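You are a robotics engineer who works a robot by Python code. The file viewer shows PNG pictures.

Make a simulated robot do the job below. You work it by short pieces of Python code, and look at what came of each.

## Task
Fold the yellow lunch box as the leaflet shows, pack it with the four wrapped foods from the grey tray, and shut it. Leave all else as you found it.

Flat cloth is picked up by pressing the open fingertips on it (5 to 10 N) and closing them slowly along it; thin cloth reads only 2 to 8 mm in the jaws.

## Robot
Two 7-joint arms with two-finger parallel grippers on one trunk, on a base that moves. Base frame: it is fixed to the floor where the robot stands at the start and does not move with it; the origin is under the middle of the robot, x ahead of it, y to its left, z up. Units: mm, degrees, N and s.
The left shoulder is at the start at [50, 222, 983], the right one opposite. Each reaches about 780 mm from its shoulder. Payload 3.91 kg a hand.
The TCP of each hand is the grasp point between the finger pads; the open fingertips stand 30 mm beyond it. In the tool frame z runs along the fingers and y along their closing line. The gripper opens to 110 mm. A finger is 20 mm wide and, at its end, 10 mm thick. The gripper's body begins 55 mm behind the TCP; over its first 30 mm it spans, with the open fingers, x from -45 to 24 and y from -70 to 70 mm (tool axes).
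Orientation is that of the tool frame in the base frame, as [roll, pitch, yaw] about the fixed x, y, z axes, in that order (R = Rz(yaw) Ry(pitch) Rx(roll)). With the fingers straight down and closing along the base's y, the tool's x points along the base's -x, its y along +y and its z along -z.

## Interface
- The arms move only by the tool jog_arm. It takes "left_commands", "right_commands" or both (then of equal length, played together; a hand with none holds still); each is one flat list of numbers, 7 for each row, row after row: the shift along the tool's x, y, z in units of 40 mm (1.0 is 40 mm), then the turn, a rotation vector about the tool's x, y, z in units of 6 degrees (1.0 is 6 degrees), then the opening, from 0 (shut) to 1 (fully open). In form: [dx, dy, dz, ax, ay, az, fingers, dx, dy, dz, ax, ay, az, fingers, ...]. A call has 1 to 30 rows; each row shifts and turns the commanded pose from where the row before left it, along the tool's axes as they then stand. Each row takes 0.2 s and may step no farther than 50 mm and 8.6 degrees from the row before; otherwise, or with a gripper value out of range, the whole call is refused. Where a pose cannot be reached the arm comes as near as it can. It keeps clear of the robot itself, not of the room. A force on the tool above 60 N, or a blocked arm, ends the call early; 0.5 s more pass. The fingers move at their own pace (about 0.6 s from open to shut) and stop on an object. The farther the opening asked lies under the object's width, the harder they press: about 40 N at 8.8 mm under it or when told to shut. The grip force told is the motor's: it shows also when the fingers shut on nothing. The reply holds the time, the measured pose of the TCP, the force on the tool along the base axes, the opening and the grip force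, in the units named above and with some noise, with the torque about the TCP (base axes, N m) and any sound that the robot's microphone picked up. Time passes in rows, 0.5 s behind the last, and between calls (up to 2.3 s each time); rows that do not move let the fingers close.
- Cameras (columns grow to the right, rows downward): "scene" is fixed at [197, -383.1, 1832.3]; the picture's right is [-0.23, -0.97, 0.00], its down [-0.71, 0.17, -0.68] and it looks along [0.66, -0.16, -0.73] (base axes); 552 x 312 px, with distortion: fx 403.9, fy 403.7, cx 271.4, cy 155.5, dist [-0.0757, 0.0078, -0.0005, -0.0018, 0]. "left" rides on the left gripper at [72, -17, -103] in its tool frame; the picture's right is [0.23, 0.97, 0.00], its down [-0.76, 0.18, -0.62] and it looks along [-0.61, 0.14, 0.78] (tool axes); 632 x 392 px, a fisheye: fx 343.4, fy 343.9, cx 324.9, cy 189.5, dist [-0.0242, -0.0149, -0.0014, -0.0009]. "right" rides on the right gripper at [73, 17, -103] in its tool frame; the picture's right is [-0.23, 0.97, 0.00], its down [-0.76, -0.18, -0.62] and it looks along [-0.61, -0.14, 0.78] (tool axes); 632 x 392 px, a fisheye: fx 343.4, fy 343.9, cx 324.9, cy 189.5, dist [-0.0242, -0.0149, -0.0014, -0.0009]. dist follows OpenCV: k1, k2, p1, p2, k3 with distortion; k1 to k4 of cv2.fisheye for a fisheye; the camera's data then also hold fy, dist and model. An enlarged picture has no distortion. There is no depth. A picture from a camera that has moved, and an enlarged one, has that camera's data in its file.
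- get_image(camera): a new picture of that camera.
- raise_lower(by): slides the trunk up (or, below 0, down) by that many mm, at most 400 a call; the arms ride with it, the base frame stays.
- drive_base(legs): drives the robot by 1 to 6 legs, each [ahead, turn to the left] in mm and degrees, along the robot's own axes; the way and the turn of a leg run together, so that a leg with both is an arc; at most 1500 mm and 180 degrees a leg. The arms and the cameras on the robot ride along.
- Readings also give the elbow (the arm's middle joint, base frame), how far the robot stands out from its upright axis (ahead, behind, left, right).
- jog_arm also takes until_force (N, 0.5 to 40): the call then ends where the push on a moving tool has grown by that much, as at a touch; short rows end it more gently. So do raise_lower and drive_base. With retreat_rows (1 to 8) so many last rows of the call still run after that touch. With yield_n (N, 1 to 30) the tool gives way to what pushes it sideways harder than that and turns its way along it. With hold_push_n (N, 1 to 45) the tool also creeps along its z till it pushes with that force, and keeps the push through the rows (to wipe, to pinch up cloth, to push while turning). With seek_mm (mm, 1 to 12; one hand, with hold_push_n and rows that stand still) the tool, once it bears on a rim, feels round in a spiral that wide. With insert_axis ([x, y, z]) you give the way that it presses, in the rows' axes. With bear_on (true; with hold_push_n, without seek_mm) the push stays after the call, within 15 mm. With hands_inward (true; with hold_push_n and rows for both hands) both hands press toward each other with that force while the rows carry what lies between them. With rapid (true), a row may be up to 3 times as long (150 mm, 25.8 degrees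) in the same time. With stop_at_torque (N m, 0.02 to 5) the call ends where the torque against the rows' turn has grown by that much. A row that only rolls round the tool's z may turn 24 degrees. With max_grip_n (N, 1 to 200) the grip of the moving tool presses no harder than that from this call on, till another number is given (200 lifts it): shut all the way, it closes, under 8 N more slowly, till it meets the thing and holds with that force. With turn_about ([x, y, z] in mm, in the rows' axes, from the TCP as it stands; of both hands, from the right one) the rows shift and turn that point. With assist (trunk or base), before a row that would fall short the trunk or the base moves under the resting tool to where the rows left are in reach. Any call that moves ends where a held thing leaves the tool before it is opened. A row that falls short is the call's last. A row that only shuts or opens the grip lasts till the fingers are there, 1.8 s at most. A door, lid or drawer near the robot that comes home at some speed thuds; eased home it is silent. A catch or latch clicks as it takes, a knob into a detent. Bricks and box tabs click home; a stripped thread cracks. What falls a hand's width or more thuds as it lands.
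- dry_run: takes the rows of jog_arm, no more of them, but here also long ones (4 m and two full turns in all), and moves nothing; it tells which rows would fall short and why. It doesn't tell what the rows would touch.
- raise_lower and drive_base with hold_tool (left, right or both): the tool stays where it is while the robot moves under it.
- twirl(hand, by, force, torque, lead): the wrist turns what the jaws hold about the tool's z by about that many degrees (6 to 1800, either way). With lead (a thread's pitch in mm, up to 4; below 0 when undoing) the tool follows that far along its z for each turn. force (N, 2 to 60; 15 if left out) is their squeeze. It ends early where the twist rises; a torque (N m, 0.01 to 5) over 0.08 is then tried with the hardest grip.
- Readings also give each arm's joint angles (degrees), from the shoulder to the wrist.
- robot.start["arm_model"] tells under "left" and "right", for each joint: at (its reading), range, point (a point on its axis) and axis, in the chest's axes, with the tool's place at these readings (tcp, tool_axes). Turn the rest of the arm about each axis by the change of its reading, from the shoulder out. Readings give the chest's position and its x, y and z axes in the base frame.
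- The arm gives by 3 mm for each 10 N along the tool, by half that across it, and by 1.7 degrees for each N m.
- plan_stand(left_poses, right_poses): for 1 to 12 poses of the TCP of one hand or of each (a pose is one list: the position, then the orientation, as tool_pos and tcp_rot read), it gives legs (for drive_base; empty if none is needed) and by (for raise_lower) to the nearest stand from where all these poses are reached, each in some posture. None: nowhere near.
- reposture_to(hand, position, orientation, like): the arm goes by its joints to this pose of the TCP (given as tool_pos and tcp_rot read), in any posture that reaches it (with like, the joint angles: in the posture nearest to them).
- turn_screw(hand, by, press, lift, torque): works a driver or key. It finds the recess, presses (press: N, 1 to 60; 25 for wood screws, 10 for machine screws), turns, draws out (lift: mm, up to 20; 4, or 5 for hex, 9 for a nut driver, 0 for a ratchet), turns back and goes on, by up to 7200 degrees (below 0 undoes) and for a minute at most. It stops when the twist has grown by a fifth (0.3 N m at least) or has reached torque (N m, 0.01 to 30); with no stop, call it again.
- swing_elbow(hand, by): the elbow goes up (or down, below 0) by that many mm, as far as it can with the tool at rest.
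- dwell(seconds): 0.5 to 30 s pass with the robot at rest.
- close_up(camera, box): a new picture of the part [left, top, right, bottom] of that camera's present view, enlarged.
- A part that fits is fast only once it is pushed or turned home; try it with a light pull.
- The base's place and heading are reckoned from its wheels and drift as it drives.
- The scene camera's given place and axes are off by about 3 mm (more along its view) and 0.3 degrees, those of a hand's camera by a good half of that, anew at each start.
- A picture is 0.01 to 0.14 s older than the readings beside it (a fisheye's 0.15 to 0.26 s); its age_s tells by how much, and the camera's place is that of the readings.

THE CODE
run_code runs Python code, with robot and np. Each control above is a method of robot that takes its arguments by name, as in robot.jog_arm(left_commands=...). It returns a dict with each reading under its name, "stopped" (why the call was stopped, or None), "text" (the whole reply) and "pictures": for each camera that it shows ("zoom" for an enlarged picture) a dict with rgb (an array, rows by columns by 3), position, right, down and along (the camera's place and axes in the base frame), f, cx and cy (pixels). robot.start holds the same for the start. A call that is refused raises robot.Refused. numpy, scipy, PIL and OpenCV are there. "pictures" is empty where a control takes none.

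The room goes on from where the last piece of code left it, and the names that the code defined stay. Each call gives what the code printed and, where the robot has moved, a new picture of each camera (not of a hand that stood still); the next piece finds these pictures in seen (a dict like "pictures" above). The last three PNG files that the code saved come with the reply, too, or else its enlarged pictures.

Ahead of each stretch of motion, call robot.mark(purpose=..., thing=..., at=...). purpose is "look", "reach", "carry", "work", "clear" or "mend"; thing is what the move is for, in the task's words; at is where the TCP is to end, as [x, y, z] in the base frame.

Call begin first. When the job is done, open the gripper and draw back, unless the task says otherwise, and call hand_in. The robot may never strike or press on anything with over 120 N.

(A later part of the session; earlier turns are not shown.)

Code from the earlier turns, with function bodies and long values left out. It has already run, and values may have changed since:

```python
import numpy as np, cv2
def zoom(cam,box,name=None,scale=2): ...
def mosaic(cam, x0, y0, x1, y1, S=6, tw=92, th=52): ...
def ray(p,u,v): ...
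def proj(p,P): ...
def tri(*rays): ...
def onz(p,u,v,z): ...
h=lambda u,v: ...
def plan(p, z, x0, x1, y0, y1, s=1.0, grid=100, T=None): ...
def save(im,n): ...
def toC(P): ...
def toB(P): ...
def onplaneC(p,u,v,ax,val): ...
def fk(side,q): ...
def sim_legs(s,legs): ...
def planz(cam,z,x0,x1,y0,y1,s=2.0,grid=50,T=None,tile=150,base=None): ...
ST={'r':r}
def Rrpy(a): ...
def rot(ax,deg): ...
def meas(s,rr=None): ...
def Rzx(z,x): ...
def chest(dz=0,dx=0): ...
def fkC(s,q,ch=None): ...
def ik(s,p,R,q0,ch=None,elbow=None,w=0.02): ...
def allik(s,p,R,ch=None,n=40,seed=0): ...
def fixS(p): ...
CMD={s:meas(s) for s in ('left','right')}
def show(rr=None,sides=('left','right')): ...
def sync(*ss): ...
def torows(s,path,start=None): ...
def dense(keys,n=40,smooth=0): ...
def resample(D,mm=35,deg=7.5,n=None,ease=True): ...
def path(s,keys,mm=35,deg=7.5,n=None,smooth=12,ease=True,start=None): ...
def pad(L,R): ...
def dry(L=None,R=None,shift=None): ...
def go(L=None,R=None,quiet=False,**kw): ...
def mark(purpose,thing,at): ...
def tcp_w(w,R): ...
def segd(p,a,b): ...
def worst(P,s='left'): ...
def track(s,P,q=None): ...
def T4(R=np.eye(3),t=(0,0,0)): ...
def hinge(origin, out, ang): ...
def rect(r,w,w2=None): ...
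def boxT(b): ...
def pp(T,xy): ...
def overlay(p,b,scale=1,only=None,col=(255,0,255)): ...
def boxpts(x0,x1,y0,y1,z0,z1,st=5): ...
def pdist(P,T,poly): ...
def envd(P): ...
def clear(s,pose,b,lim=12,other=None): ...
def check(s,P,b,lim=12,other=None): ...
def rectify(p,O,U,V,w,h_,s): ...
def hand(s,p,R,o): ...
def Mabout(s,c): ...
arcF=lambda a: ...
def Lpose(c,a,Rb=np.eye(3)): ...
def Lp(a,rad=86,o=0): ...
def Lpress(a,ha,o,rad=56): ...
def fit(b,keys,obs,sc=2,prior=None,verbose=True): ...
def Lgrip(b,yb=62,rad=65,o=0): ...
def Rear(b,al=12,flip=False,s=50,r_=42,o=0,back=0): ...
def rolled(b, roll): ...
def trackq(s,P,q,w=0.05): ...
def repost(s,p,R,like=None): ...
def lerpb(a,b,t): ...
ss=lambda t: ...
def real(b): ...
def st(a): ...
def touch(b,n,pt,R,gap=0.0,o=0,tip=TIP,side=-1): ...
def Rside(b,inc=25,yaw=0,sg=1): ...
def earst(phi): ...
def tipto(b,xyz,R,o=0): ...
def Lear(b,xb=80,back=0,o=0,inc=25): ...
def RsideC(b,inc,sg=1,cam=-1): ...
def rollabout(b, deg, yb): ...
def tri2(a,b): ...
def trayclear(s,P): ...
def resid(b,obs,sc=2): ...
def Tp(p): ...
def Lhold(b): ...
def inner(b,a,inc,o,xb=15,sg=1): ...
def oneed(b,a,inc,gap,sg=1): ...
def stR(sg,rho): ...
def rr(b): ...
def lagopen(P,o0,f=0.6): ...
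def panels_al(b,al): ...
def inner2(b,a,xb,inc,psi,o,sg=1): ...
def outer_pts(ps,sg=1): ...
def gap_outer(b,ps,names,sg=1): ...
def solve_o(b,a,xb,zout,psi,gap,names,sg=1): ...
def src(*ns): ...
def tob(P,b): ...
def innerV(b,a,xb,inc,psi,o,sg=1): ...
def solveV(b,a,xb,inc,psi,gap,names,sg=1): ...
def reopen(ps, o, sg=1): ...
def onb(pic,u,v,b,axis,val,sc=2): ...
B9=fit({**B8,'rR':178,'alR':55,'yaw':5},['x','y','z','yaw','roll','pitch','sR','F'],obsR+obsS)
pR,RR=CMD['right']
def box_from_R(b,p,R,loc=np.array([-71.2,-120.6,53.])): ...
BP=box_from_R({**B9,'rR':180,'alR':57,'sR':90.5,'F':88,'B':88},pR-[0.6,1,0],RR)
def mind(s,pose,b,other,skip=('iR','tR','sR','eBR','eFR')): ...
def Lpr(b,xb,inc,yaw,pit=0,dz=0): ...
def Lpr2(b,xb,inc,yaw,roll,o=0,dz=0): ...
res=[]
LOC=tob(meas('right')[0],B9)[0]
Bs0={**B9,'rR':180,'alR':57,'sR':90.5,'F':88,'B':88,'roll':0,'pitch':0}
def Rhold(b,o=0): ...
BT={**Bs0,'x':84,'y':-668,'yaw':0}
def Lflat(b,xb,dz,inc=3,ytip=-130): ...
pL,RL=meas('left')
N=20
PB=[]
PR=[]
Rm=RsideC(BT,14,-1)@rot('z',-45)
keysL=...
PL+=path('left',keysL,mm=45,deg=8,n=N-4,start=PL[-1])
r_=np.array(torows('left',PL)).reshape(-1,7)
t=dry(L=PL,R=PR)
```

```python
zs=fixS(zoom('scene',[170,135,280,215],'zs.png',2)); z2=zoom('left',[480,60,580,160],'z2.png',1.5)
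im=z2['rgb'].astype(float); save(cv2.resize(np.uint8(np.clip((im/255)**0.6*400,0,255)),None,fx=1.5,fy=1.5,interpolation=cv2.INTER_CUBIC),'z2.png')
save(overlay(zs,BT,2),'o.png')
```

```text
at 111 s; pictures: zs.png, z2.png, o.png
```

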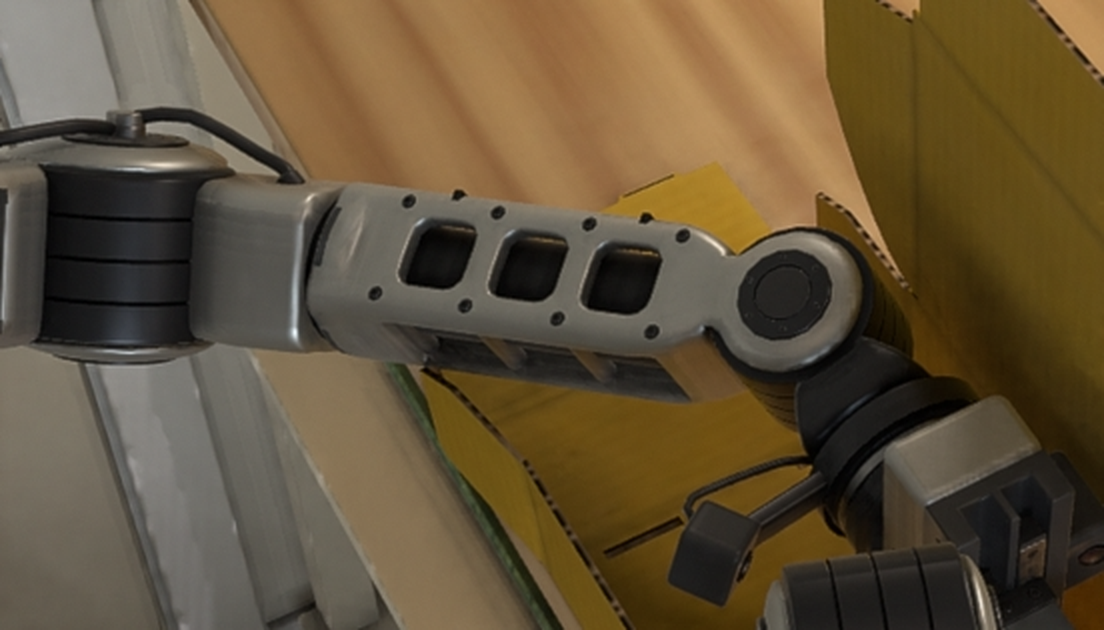

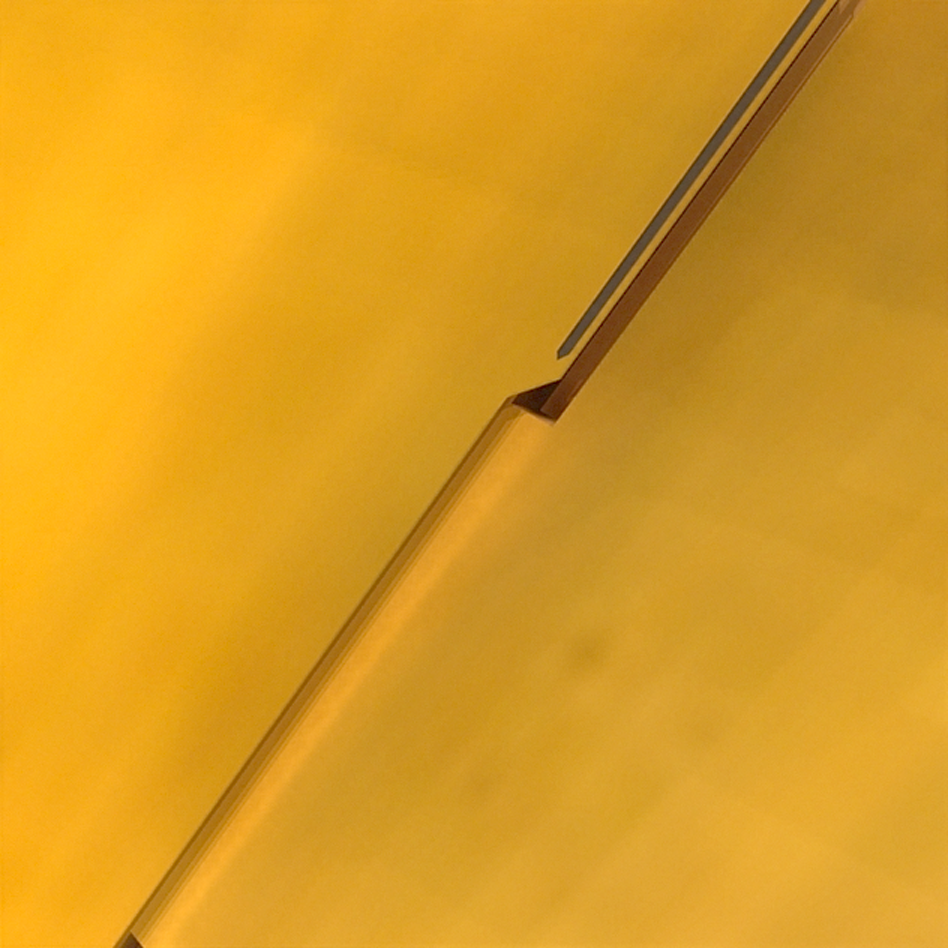

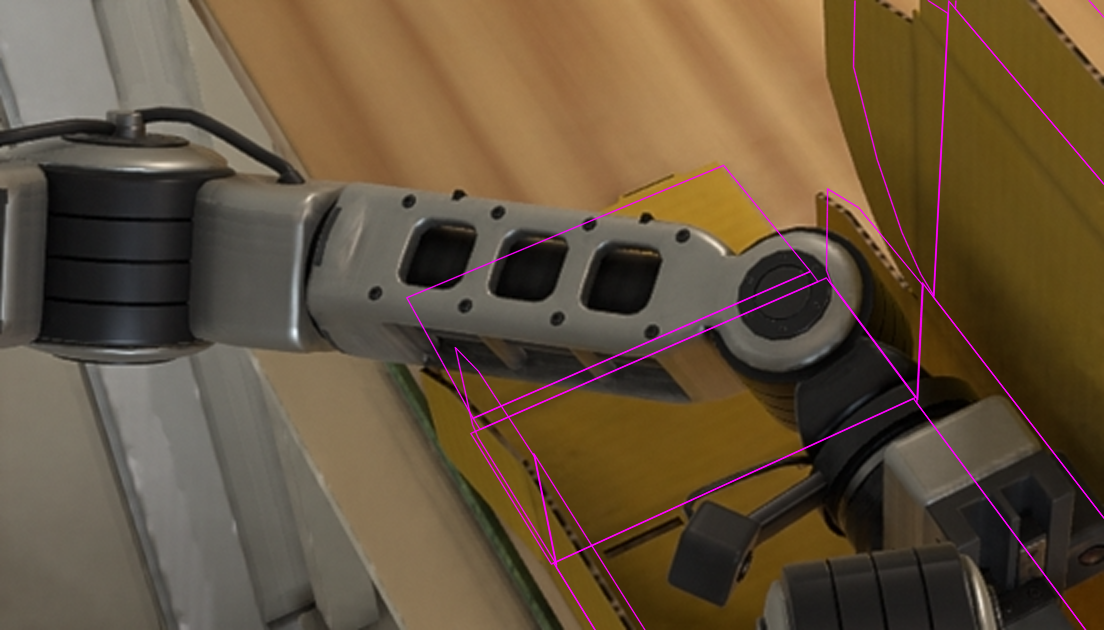

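```python
mark('work','lunch box right side wall',CMD['left'][0]+[0,0,-17])
ST['r']=robot.swing_elbow(hand='left',by=70); show()
pl,Rl=CMD['left']; pr,Rr=CMD['right']
PL=[(pl+[0,0,-d],Rl,0) for d in (5,9,12,14.5,17,19.5,22,24)]; PR=[(pr,Rr,7.6)]*len(PL)
go(L=PL,R=PR,until_force=28)
z2=zoom('left',[480,60,600,180],'z2.png',1.5)
im=z2['rgb'].astype(float); save(cv2.resize(np.uint8(np.clip((im/255)**0.6*350,0,255)),None,fx=1.5,fy=1.5,interpolation=cv2.INTER_CUBIC),'z2.png')
zs=fixS(zoom('scene',[190,150,350,270],'zs.png',2))
```

```text
t 112.5 stopped None
L p [ 106.  -765.6  940.6] err [ 1.   2.4 -1. ] [ 0.3 -0.2  0.5] F [-0.  -0.4  0. ] T [-0.01, 0.01, 0.03] open 0.3 31.1 
   q [70, 14, -83, 75, 160, -31, 0] elbow [ -67. -341.  973.]
R p [  12.2 -787.6  891.3] err [-1.1  0.9 -0.6] [-0.1  0.2  0.1] F [ 0.6 -0.2  0.2] T [-0.1, 0.08, 0.0] open 8.4 31.6 
   q [92, 48, -90, 116, -88, 91, -111] elbow [ -107. -1049.  1077.]
t 114.4 stopped None
L p [ 106.4 -767.3  926.8] err [1.4 0.8 9.2] [-0.9 -0.1  0.4] F [-0.9  2.1 15.8] T [-0.35, 0.14, -0.02] open 0.3 30.7 
   q [63, 12, -74, 72, 147, -35, 4] elbow [ -77. -356.  941.]
R p [  12.1 -787.9  891.3] err [-1.2  0.5 -0.6] [-0.2  0.  -0. ] F [ 2.5 -1.5  0.4] T [-0.02, -0.01, 0.01] open 8.9 5.9 
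   q [92, 48, -90, 116, -88, 91, -111] elbow [ -112. -1049.  1078.]
  > left joints allow a turn about the tool's z of: [190.0, -170.0]
  > right joints allow a turn about the tool's z of: [280.0, -60.0]
at 114 s; pictures: scene, left, z2.png, zs.png
```

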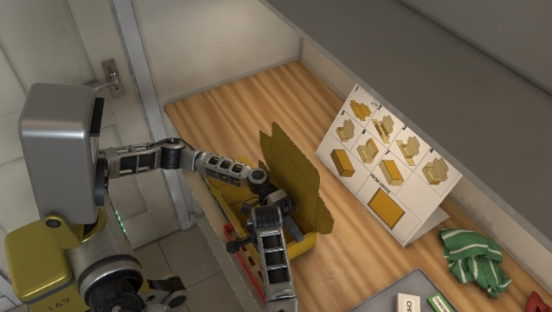

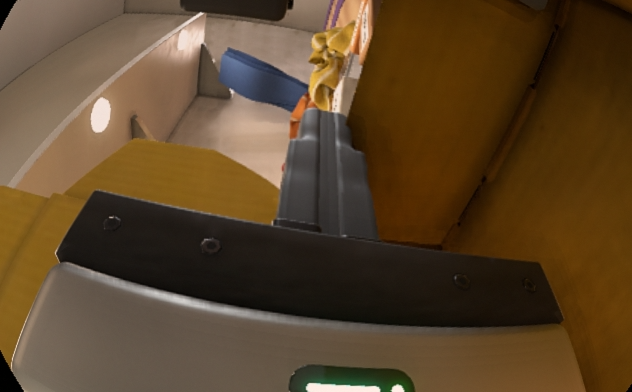

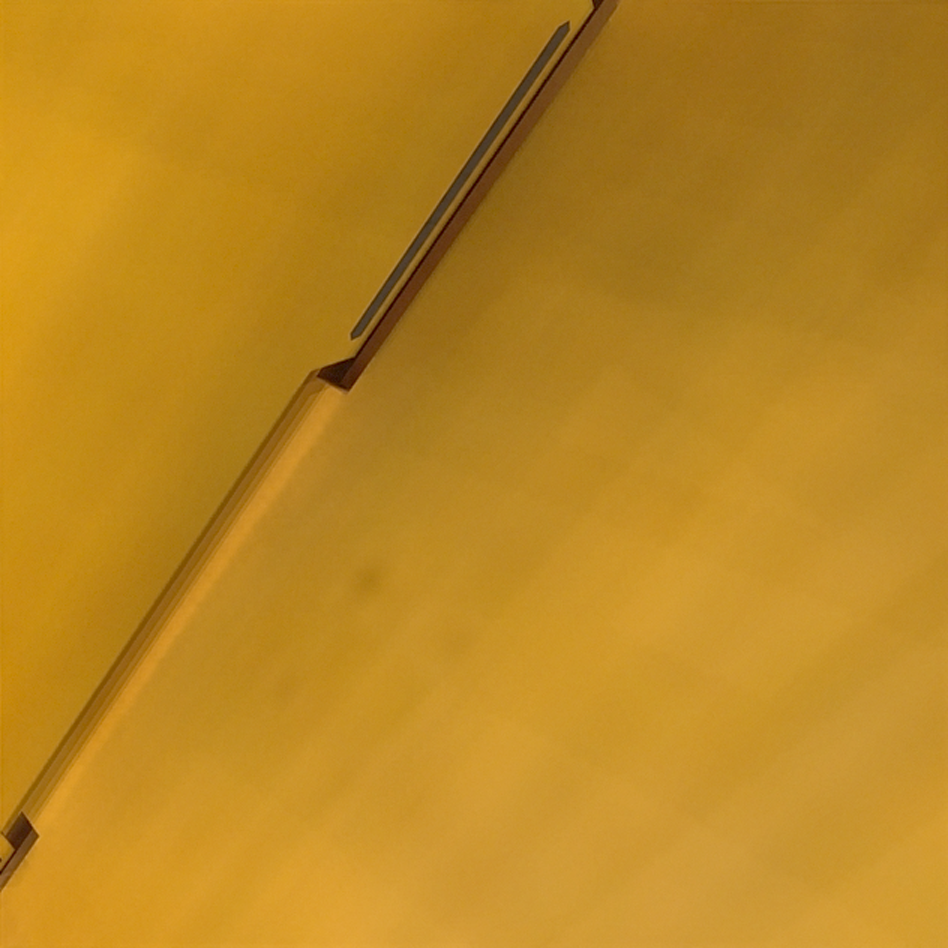

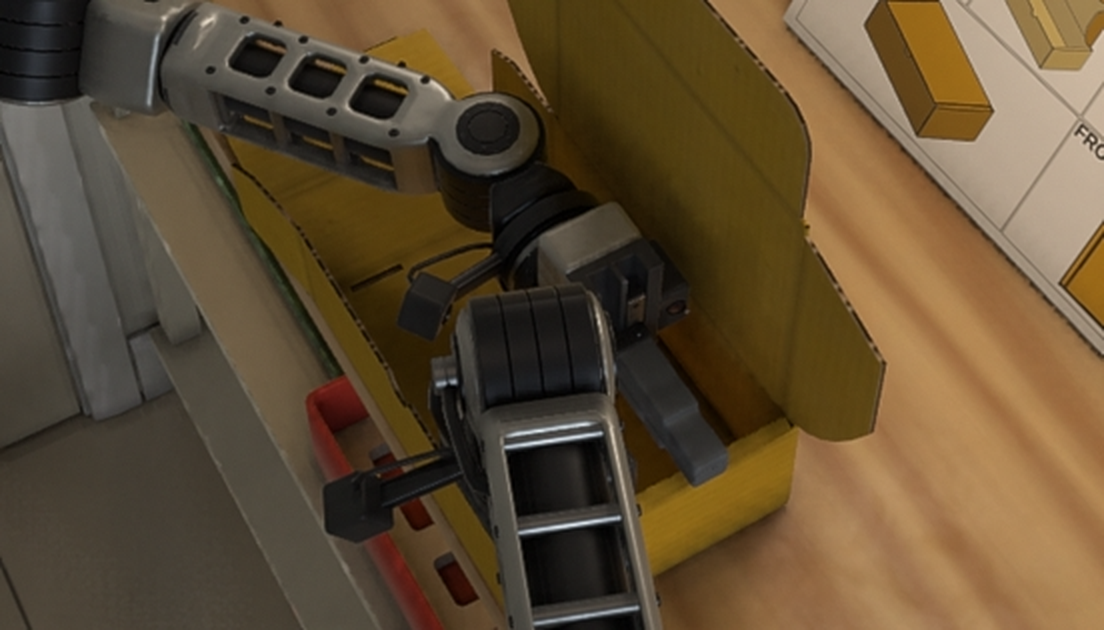

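```python
pl,Rl=CMD['left']; Rl2=rot('x',-1.5)@Rl
PL=[(pl+[0,0,-d],Rl,0) for d in (3,6,9,12,15)]
go(L=PL,until_force=20)
z2=zoom('left',[480,60,600,180],'z2.png',1.5)
im=z2['rgb'].astype(float); save(cv2.resize(np.uint8(np.clip((im/255)**0.6*350,0,255)),None,fx=1.5,fy=1.5,interpolation=cv2.INTER_CUBIC),'z2.png')
z3=zoom('left',[300,60,420,180],'z3.png',1.5)
```

```text
t 115.7 stopped None
L p [ 105.9 -767.2  923.1] err [ 0.9  0.8 20.5] [-2.3 -0.2  0.2] F [-0.5  5.  34.1] T [-0.69, 0.2, -0.16] open 0.3 30.5 
   q [58, 10, -67, 71, 139, -39, 7] elbow [ -81. -360.  917.]
R p [  14.2 -789.1  891.3] err [ 0.8 -0.7 -0.6] [ 0.2 -0.  -0. ] F [ 3.8 -3.2 -0.3] T [0.05, 0.09, 0.04] open 9.4 8.3 
   q [92, 48, -90, 116, -88, 90, -111] elbow [ -110. -1050.  1074.]
  > left joints allow a turn about the tool's z of: [190.0, -180.0]
at 116 s; pictures: scene, left, z2.png, z3.png
```

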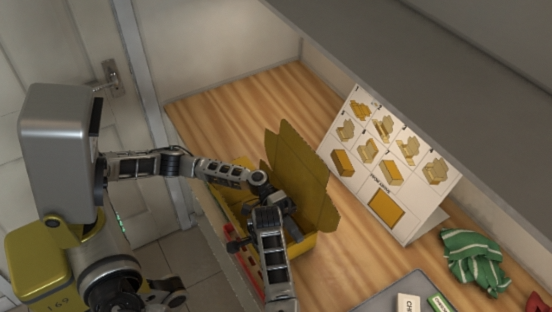

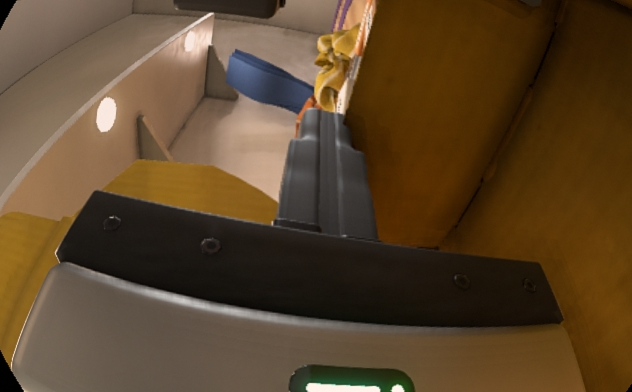

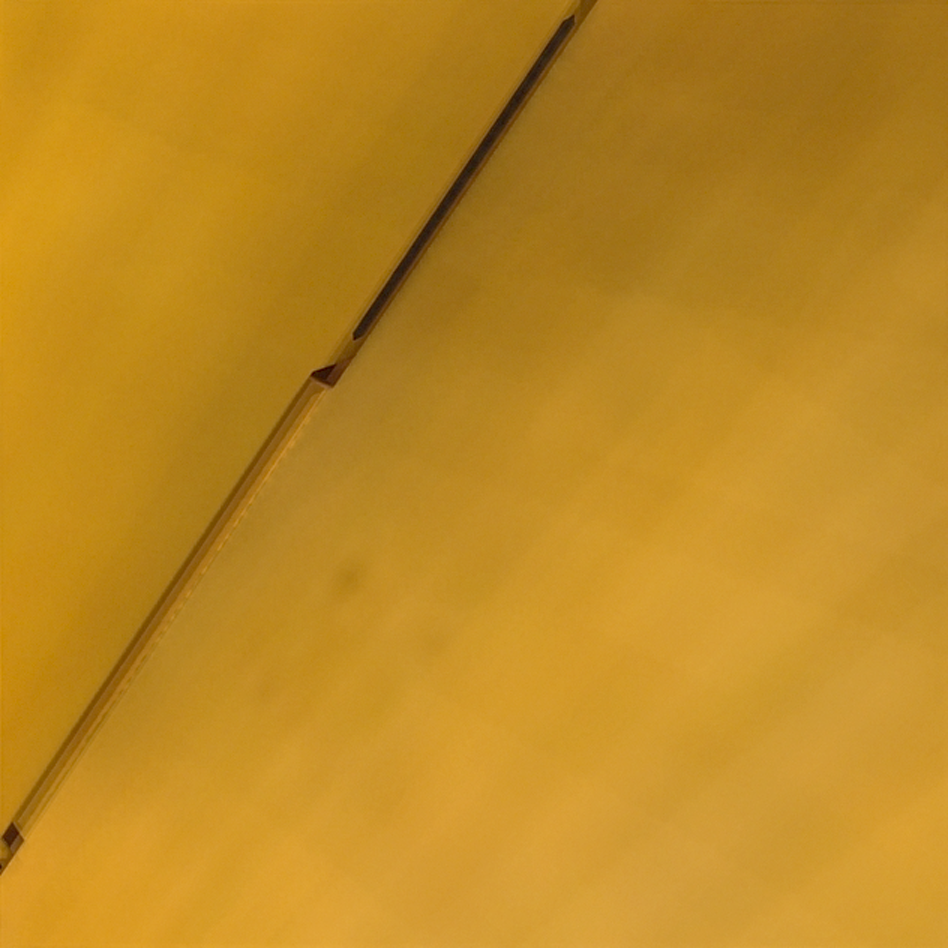

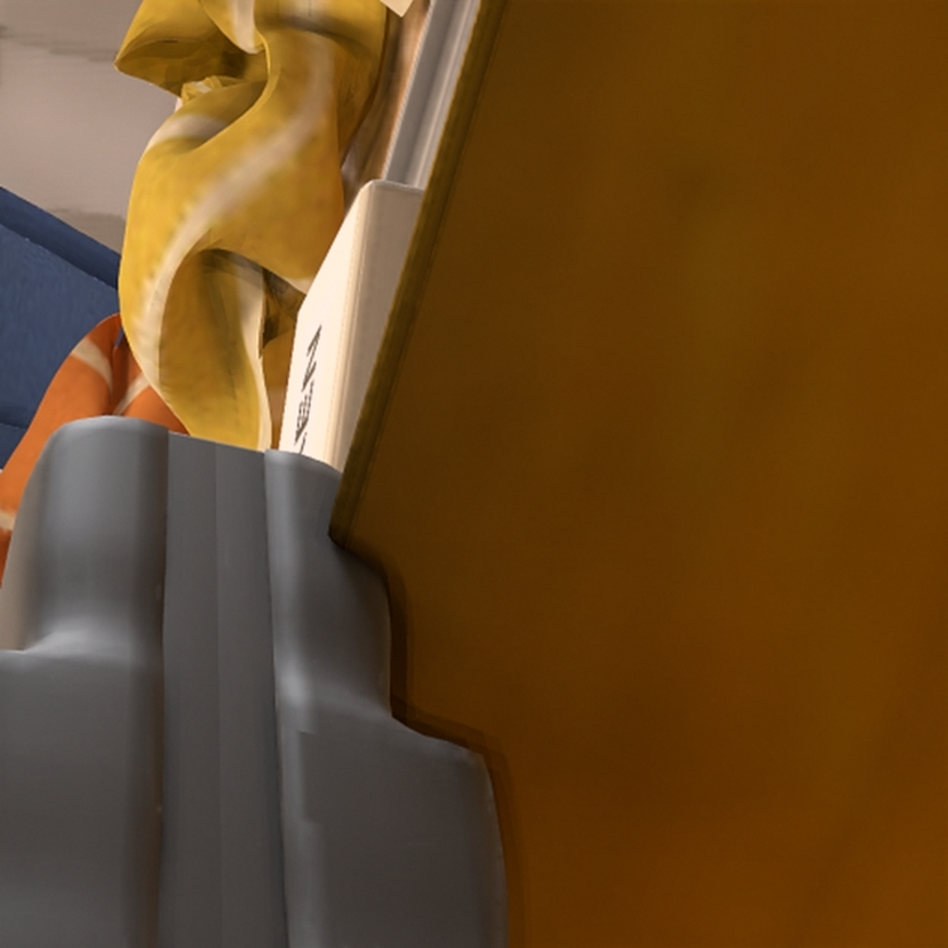

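```python
print(ST['r']['text'].split('chest axes')[1])
zs=fixS(zoom('scene',[200,120,360,270],'zs.png',2)); z1=zoom('right',[285,160,350,235],'z1.png',1.5)
im=z1['rgb'].astype(float); save(cv2.resize(np.uint8(np.clip((im/255)**0.5*300,0,255)),None,fx=1.5,fy=1.5,interpolation=cv2.INTER_CUBIC),'z1.png')
z4=zoom('left',[505,70,545,110],'z4.png',1.5)
im=z4['rgb'].astype(float); save(cv2.resize(np.uint8(np.clip((im/255)**0.6*350,0,255)),None,fx=1.5,fy=1.5,interpolation=cv2.INTER_CUBIC),'z4.png')
```

```text
: [[0.2962, -0.9551, 0.0023], [0.9551, 0.2962, -0.0012], [0.0005, 0.0026, 1.0]]
at 116 s; pictures: zs.png, z1.png, z4.png
```

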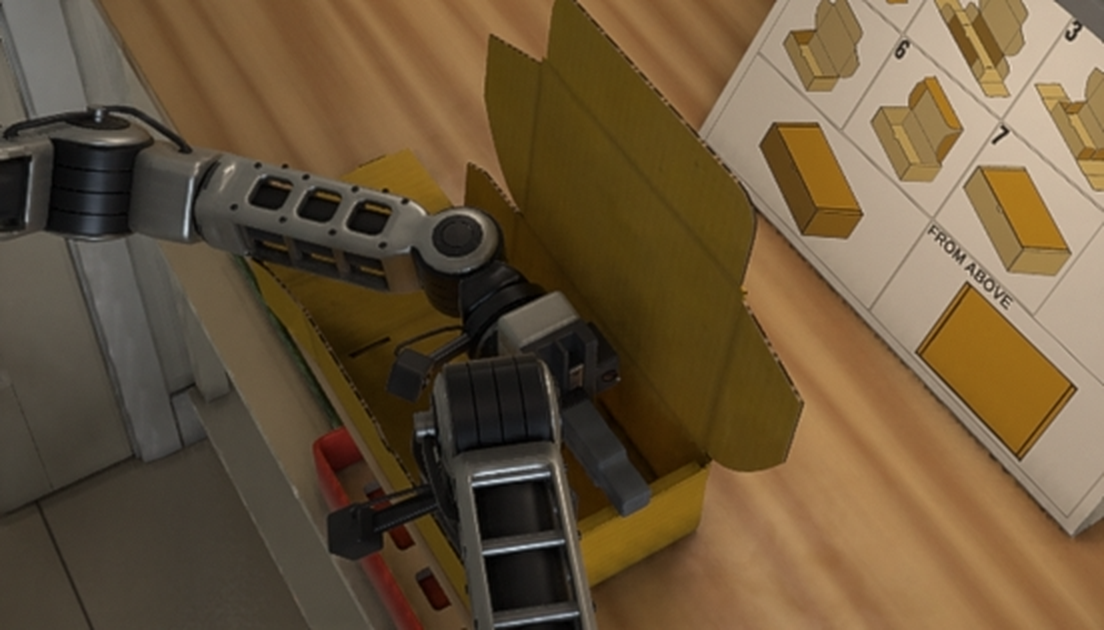

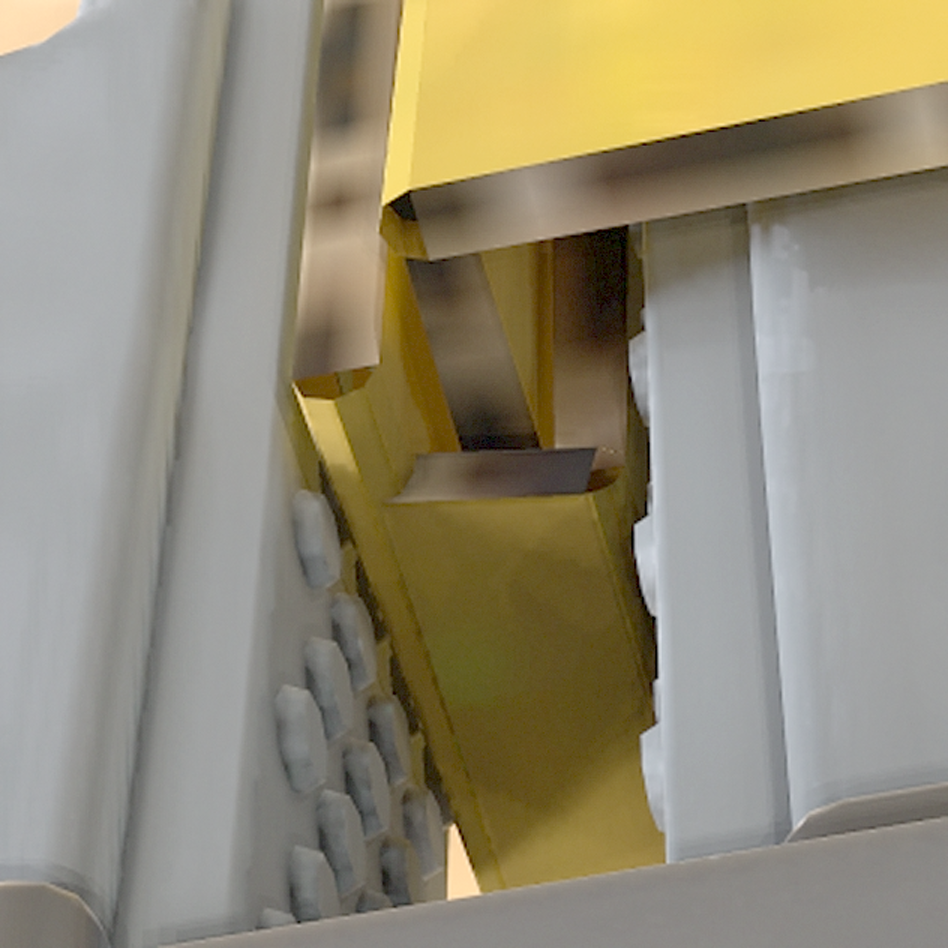

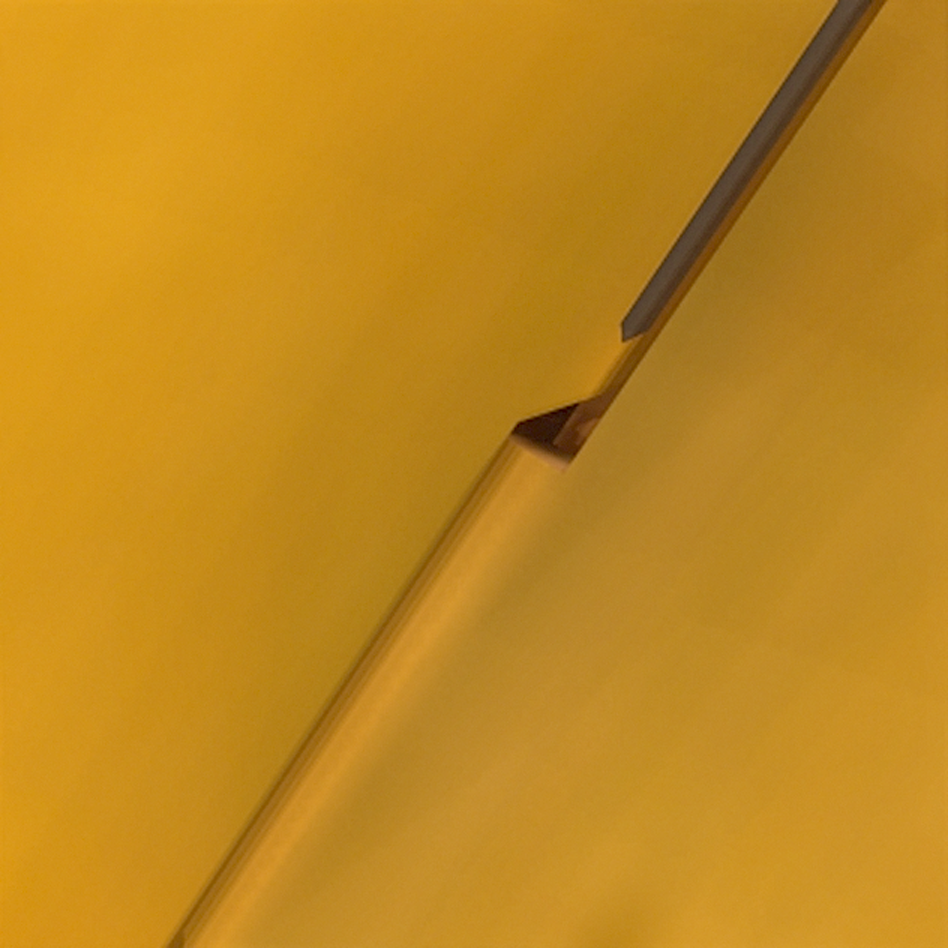

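```python
obsS=[(zs,(699,531),'sR',(0,81),-1.4),(zs,(711,463),'sR',(73.5,81),-1.4),(zs,(351,355),'base',(-58,117),1.4),(zs,(390,339),'base',(-27,117),1.4),(zs,(303,311),'F',(73.3,-121.5)),(zs,(490,36),'dL',(64.5,-126)),(zs,(802,404),'dR',(64.5,126)),(zs,(412,149),'iL',(71.5,-74)),(zs,(521,215),'B',(71.5,121))]
z1['sc']=1.5
obsR=[(z1,(405,225),'F',(73.3,121.5)),(z1,(295,383),'sR',(73.5,-81),-1.25)]
B10=fit(BT,['x','y','yaw','F','B','lid'],obsS+obsR); resid(B10,obsS+obsR)
for uv in [(395,501),(416,453),(597,448),(588,493),(560,240),(626,228),(554,447),(625,455)]: print(uv,onb(z1,*uv,B10,0,-77,1.5))
for uv in [(515,430),(570,465),(600,395),(622,335)]: print(uv,onb(z4,*uv,B10,2,1.25,1.5),onb(z4,*uv,B10,1,-115,1.5))
```

```text
{'x': 82.3, 'y': -668.2, 'yaw': 0.0, 'F': 83.8, 'B': 85.3, 'lid': 0.5} rms 0.99 max 2.2
(699, 531) sR (0, 81) [-2.  -0.9 -1.2]
(711, 463) sR (73.5, 81) [1.9 1.5 1.5]
(351, 355) base (-58, 117) [-0.2  0.9  0.5]
(390, 339) base (-27, 117) [-0.  -0.2 -0.1]
(303, 311) F (73.3, -121.5) [-0.4 -1.5 -1.2]
(490, 36) dL (64.5, -126) [-0.7  0.  -0.3]
(802, 404) dR (64.5, 126) [0.8 0.9 0.9]
(412, 149) iL (71.5, -74) [1.6 0.6 1.2]
(521, 215) B (71.5, 121) [-0.  -0.9 -0.7]
(405, 225) F (73.3, 121.5) [0.5 0.5 0.3]
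(295, 383) sR (73.5, -81) [-1.4 -0.9 -0.8]
(395, 501) [ -77.  -124.1   72.4]
(416, 453) [ -77.  -123.5   70.2]
(597, 448) [ -77.  -117.8   71.6]
(588, 493) [ -77.  -118.1   73.6]
(560, 240) [ -77.  -118.9   60.6]
(626, 228) [ -77.  -116.7   60.6]
(554, 447) [ -77.  -119.2   71.2]
(625, 455) [ -77.  -117.    72.1]
(515, 430) [ -27.8 -122.7    1.2] [ -29.1 -115.     7.3]
(570, 465) [ -27.7 -119.2    1.2] [ -28.5 -115.     4.6]
(600, 395) [ -30.  -120.     1.2] [ -30.8 -115.     5.2]
(622, 335) [ -31.9 -120.8    1.2] [ -32.7 -115.     5.8]
at 116 s; pictures: none, as the robot has not moved
```

```python
pl,Rl=CMD['left']; pr,Rr=CMD['right']
PL=[(pl+[0,0,-d],Rl,0) for d in (0,2,4,6,8)]; PR=[(pr,Rr,10.8)]*len(PL)
go(L=PL,R=PR,until_force=14)
def gam(z,n,g=0.6,k=350,s=1.5): save(cv2.resize(np.uint8(np.clip((z['rgb']/255.)**g*k,0,255)),None,fx=s,fy=s,interpolation=cv2.INTER_CUBIC),n)
z1=zoom('right',[285,160,350,235]); gam(z1,'z1.png',.5,300)
z4=zoom('left',[495,60,555,120]); gam(z4,'z4.png')
```

```text
t 119.0 stopped None
L p [ 106.  -767.2  921.1] err [ 1.   0.9 26.5] [-3.4 -0.2  0.2] F [ 0.2  3.8 44. ] T [-0.98, 0.25, -0.05] open 0.3 30.5 
   q [57, 10, -66, 70, 139, -39, 5] elbow [ -87. -364.  911.]
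R p [  13.  -790.4  890.4] err [-0.3 -1.9 -1.5] [-0.  -0.2 -0. ] F [-0.   0.9 -0.1] T [-0.03, 0.05, 0.02] open 10.7 0.4 
   q [92, 49, -90, 116, -88, 90, -112] elbow [ -112. -1052.  1078.]
  > left joints allow a turn about the tool's z of: [190.0, -180.0]
  > right joints allow a turn about the tool's z of: [280.0, -60.0]
at 119 s; pictures: scene, z1.png, z4.png
```

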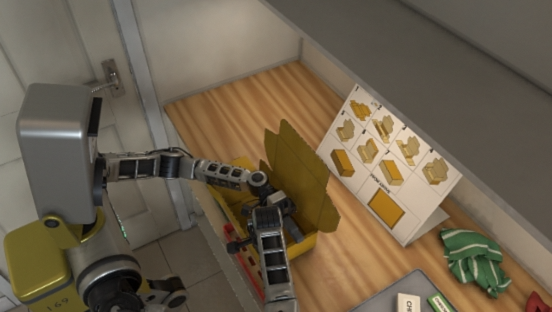

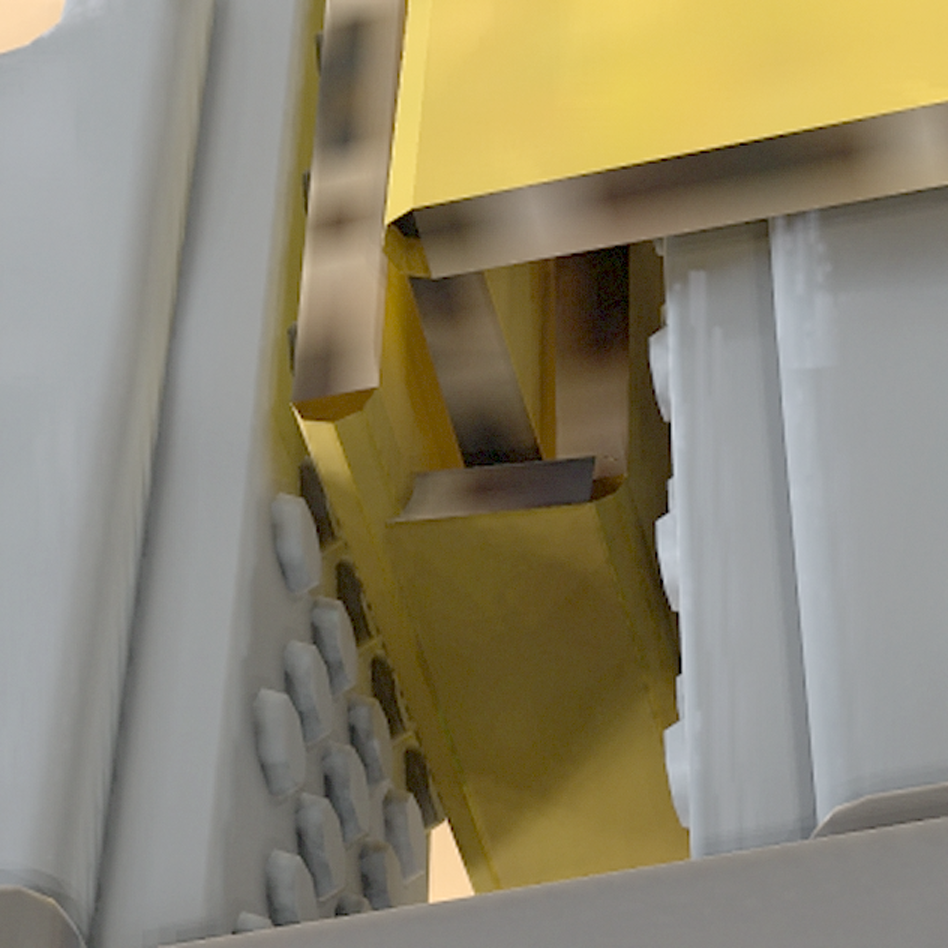

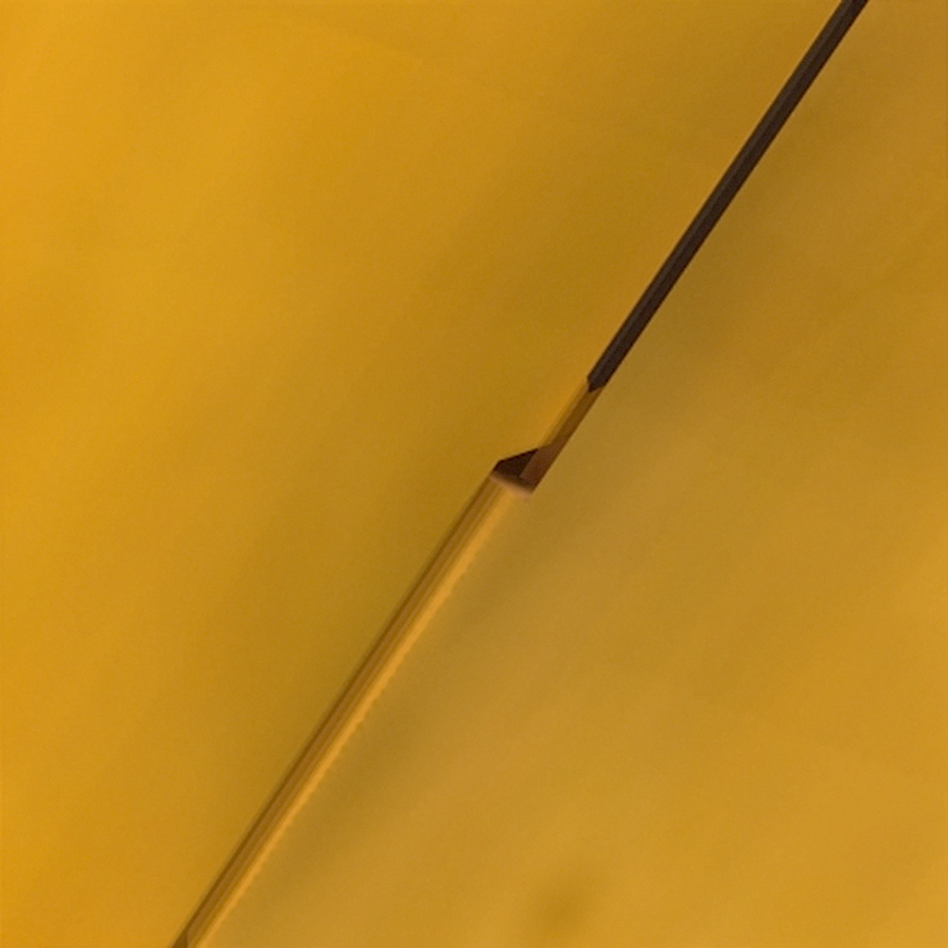

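```python
za=fixS(zoom('scene',[280,225,308,245],'za.png',2))
z3=zoom('left',[320,90,370,140]); gam(z3,'z3.png',.7,300)
z1['sc']=1.5
for uv in [(392,522),(415,473),(595,456),(591,502)]: print(uv,onb(z1,*uv,B10,0,-77,1.5))
for uv in [(493,473),(531,493),(545,447),(588,380),(605,386)]: print(uv,onb(z4,*uv,B10,2,1.25,1.5),onb(z4,*uv,B10,1,-116,1.5))
print(tob(toC(z4['position']),B10))
```

```text
(392, 522) [ -77.  -123.5   74.4]
(415, 473) [ -77.  -122.9   72.3]
(595, 456) [ -77.  -117.3   73. ]
(591, 502) [ -77.  -117.5   75.1]
(493, 473) [ -26.3 -124.5    1.2] [ -27.8 -116.     7.8]
(531, 493) [ -26.4 -121.8    1.2] [ -27.5 -116.     5.8]
(545, 447) [ -28.1 -122.7    1.2] [ -29.2 -116.     6.4]
(588, 380) [ -30.9 -122.8    1.2] [ -31.8 -116.     6.5]
(605, 386) [ -31.  -121.8    1.2] [ -31.8 -116.     5.7]
[[-48.9   4.8 100. ]]
at 119 s; pictures: za.png, z3.png
```

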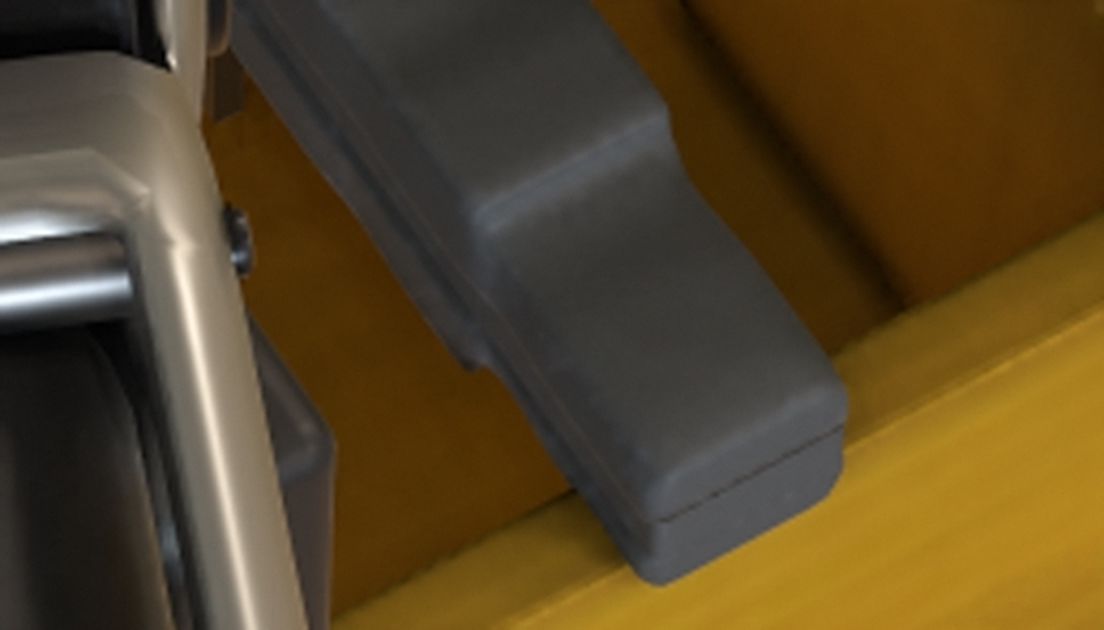

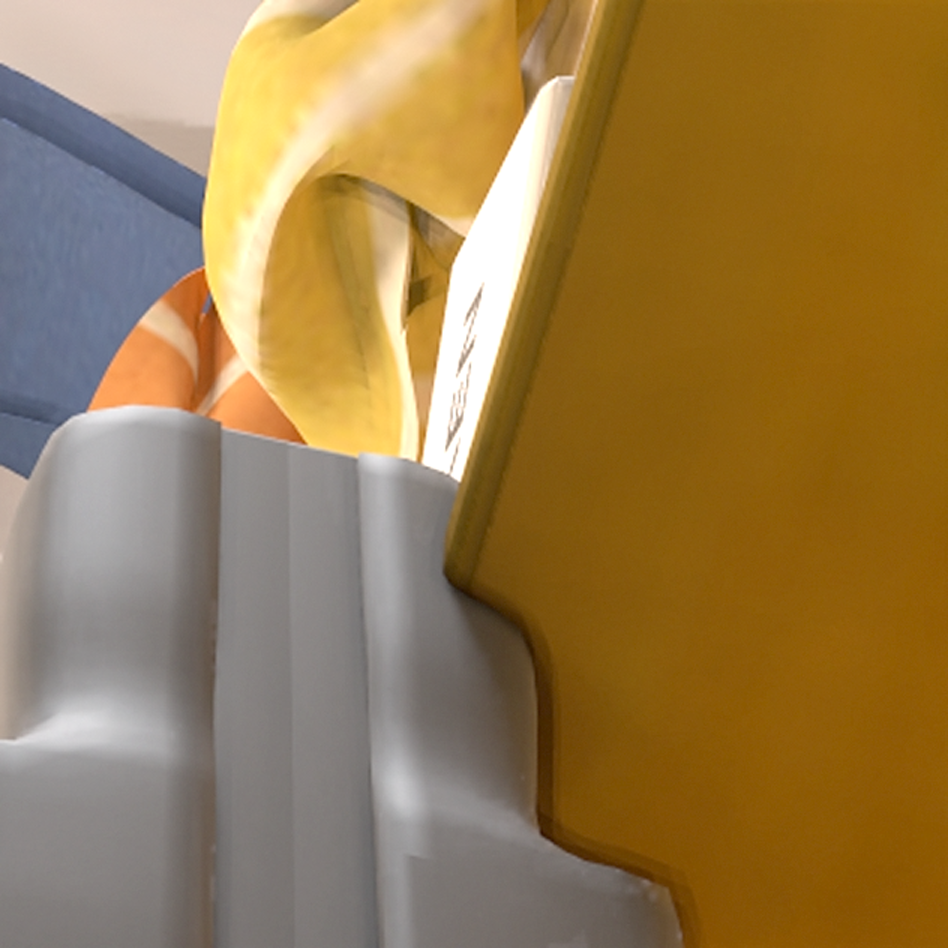

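```python
pl,Rl=CMD['left']
R25=RsideC(B10,25,-1); pt=boxT(B10)[:3,3]+[22,-95.5,78.7+21+3]
PL=[(pl+[0,0,16],Rl,0),(pl+[0,0,32],Rl,0)]; PL+=path('left',[(pt+[0,-3,0],RsideC(B10,14,-1),0),(pt,R25,0)],n=3,start=PL[-1],ease=False)
check('left',PL[1:],B10,14,other=(*CMD['right'],10.8))
mark('work','lunch box right side wall',pt); go(L=PL)
z1=zoom('right',[285,160,350,235]); gam(z1,'z1.png',.5,300)
zl=zoom('left',[280,0,632,260],'zl.png',2); za=fixS(zoom('scene',[276,220,312,246],'za.png',2))
```

```text
0 [ 105. -768.  927.] f+/eBR:5 f+/sR:3 f+/tR:1 f+/iR:1 f-/sR:13 f-/tR:10 f-/iR:10 body/B:14 hands:23
1 [ 105. -767.  937.] f+/eBR:12 f+/sR:10 f+/tR:7 f+/iR:7 hands:22
2 [ 104. -766.  941.] f+/eBR:13 f+/sR:11 f+/tR:8 f+/iR:8 hands:22
3 [ 104. -764.  941.] f+/eBR:10 f+/sR:9 f+/tR:4 f+/iR:4 f-/tR:14 f-/iR:14 hands:22
t 120.4 stopped None
L p [ 105.  -762.3  940.1] err [ 0.7  1.4 -1.4] [0.1 0.3 0.3] F [ 0.2  0.2 -0.8] T [-0.0, -0.01, 0.0] open 0.3 30.7 
   q [82, 13, -88, 77, 129, -36, 37] elbow [ -50. -346. 1026.]
R p [  15.3 -789.8  890.3] err [ 1.9 -1.3 -1.6] [ 0.2 -0.1 -0. ] F [ 0.9 -0.2  1. ] T [0.01, -0.01, 0.0] open 10.6 0.2 
   q [92, 49, -90, 115, -88, 91, -112] elbow [ -111. -1051.  1074.]
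  > left joints allow a turn about the tool's z of: [220.0, -150.0]
at 120 s; pictures: scene, left, z1.png, zl.png, za.png
```

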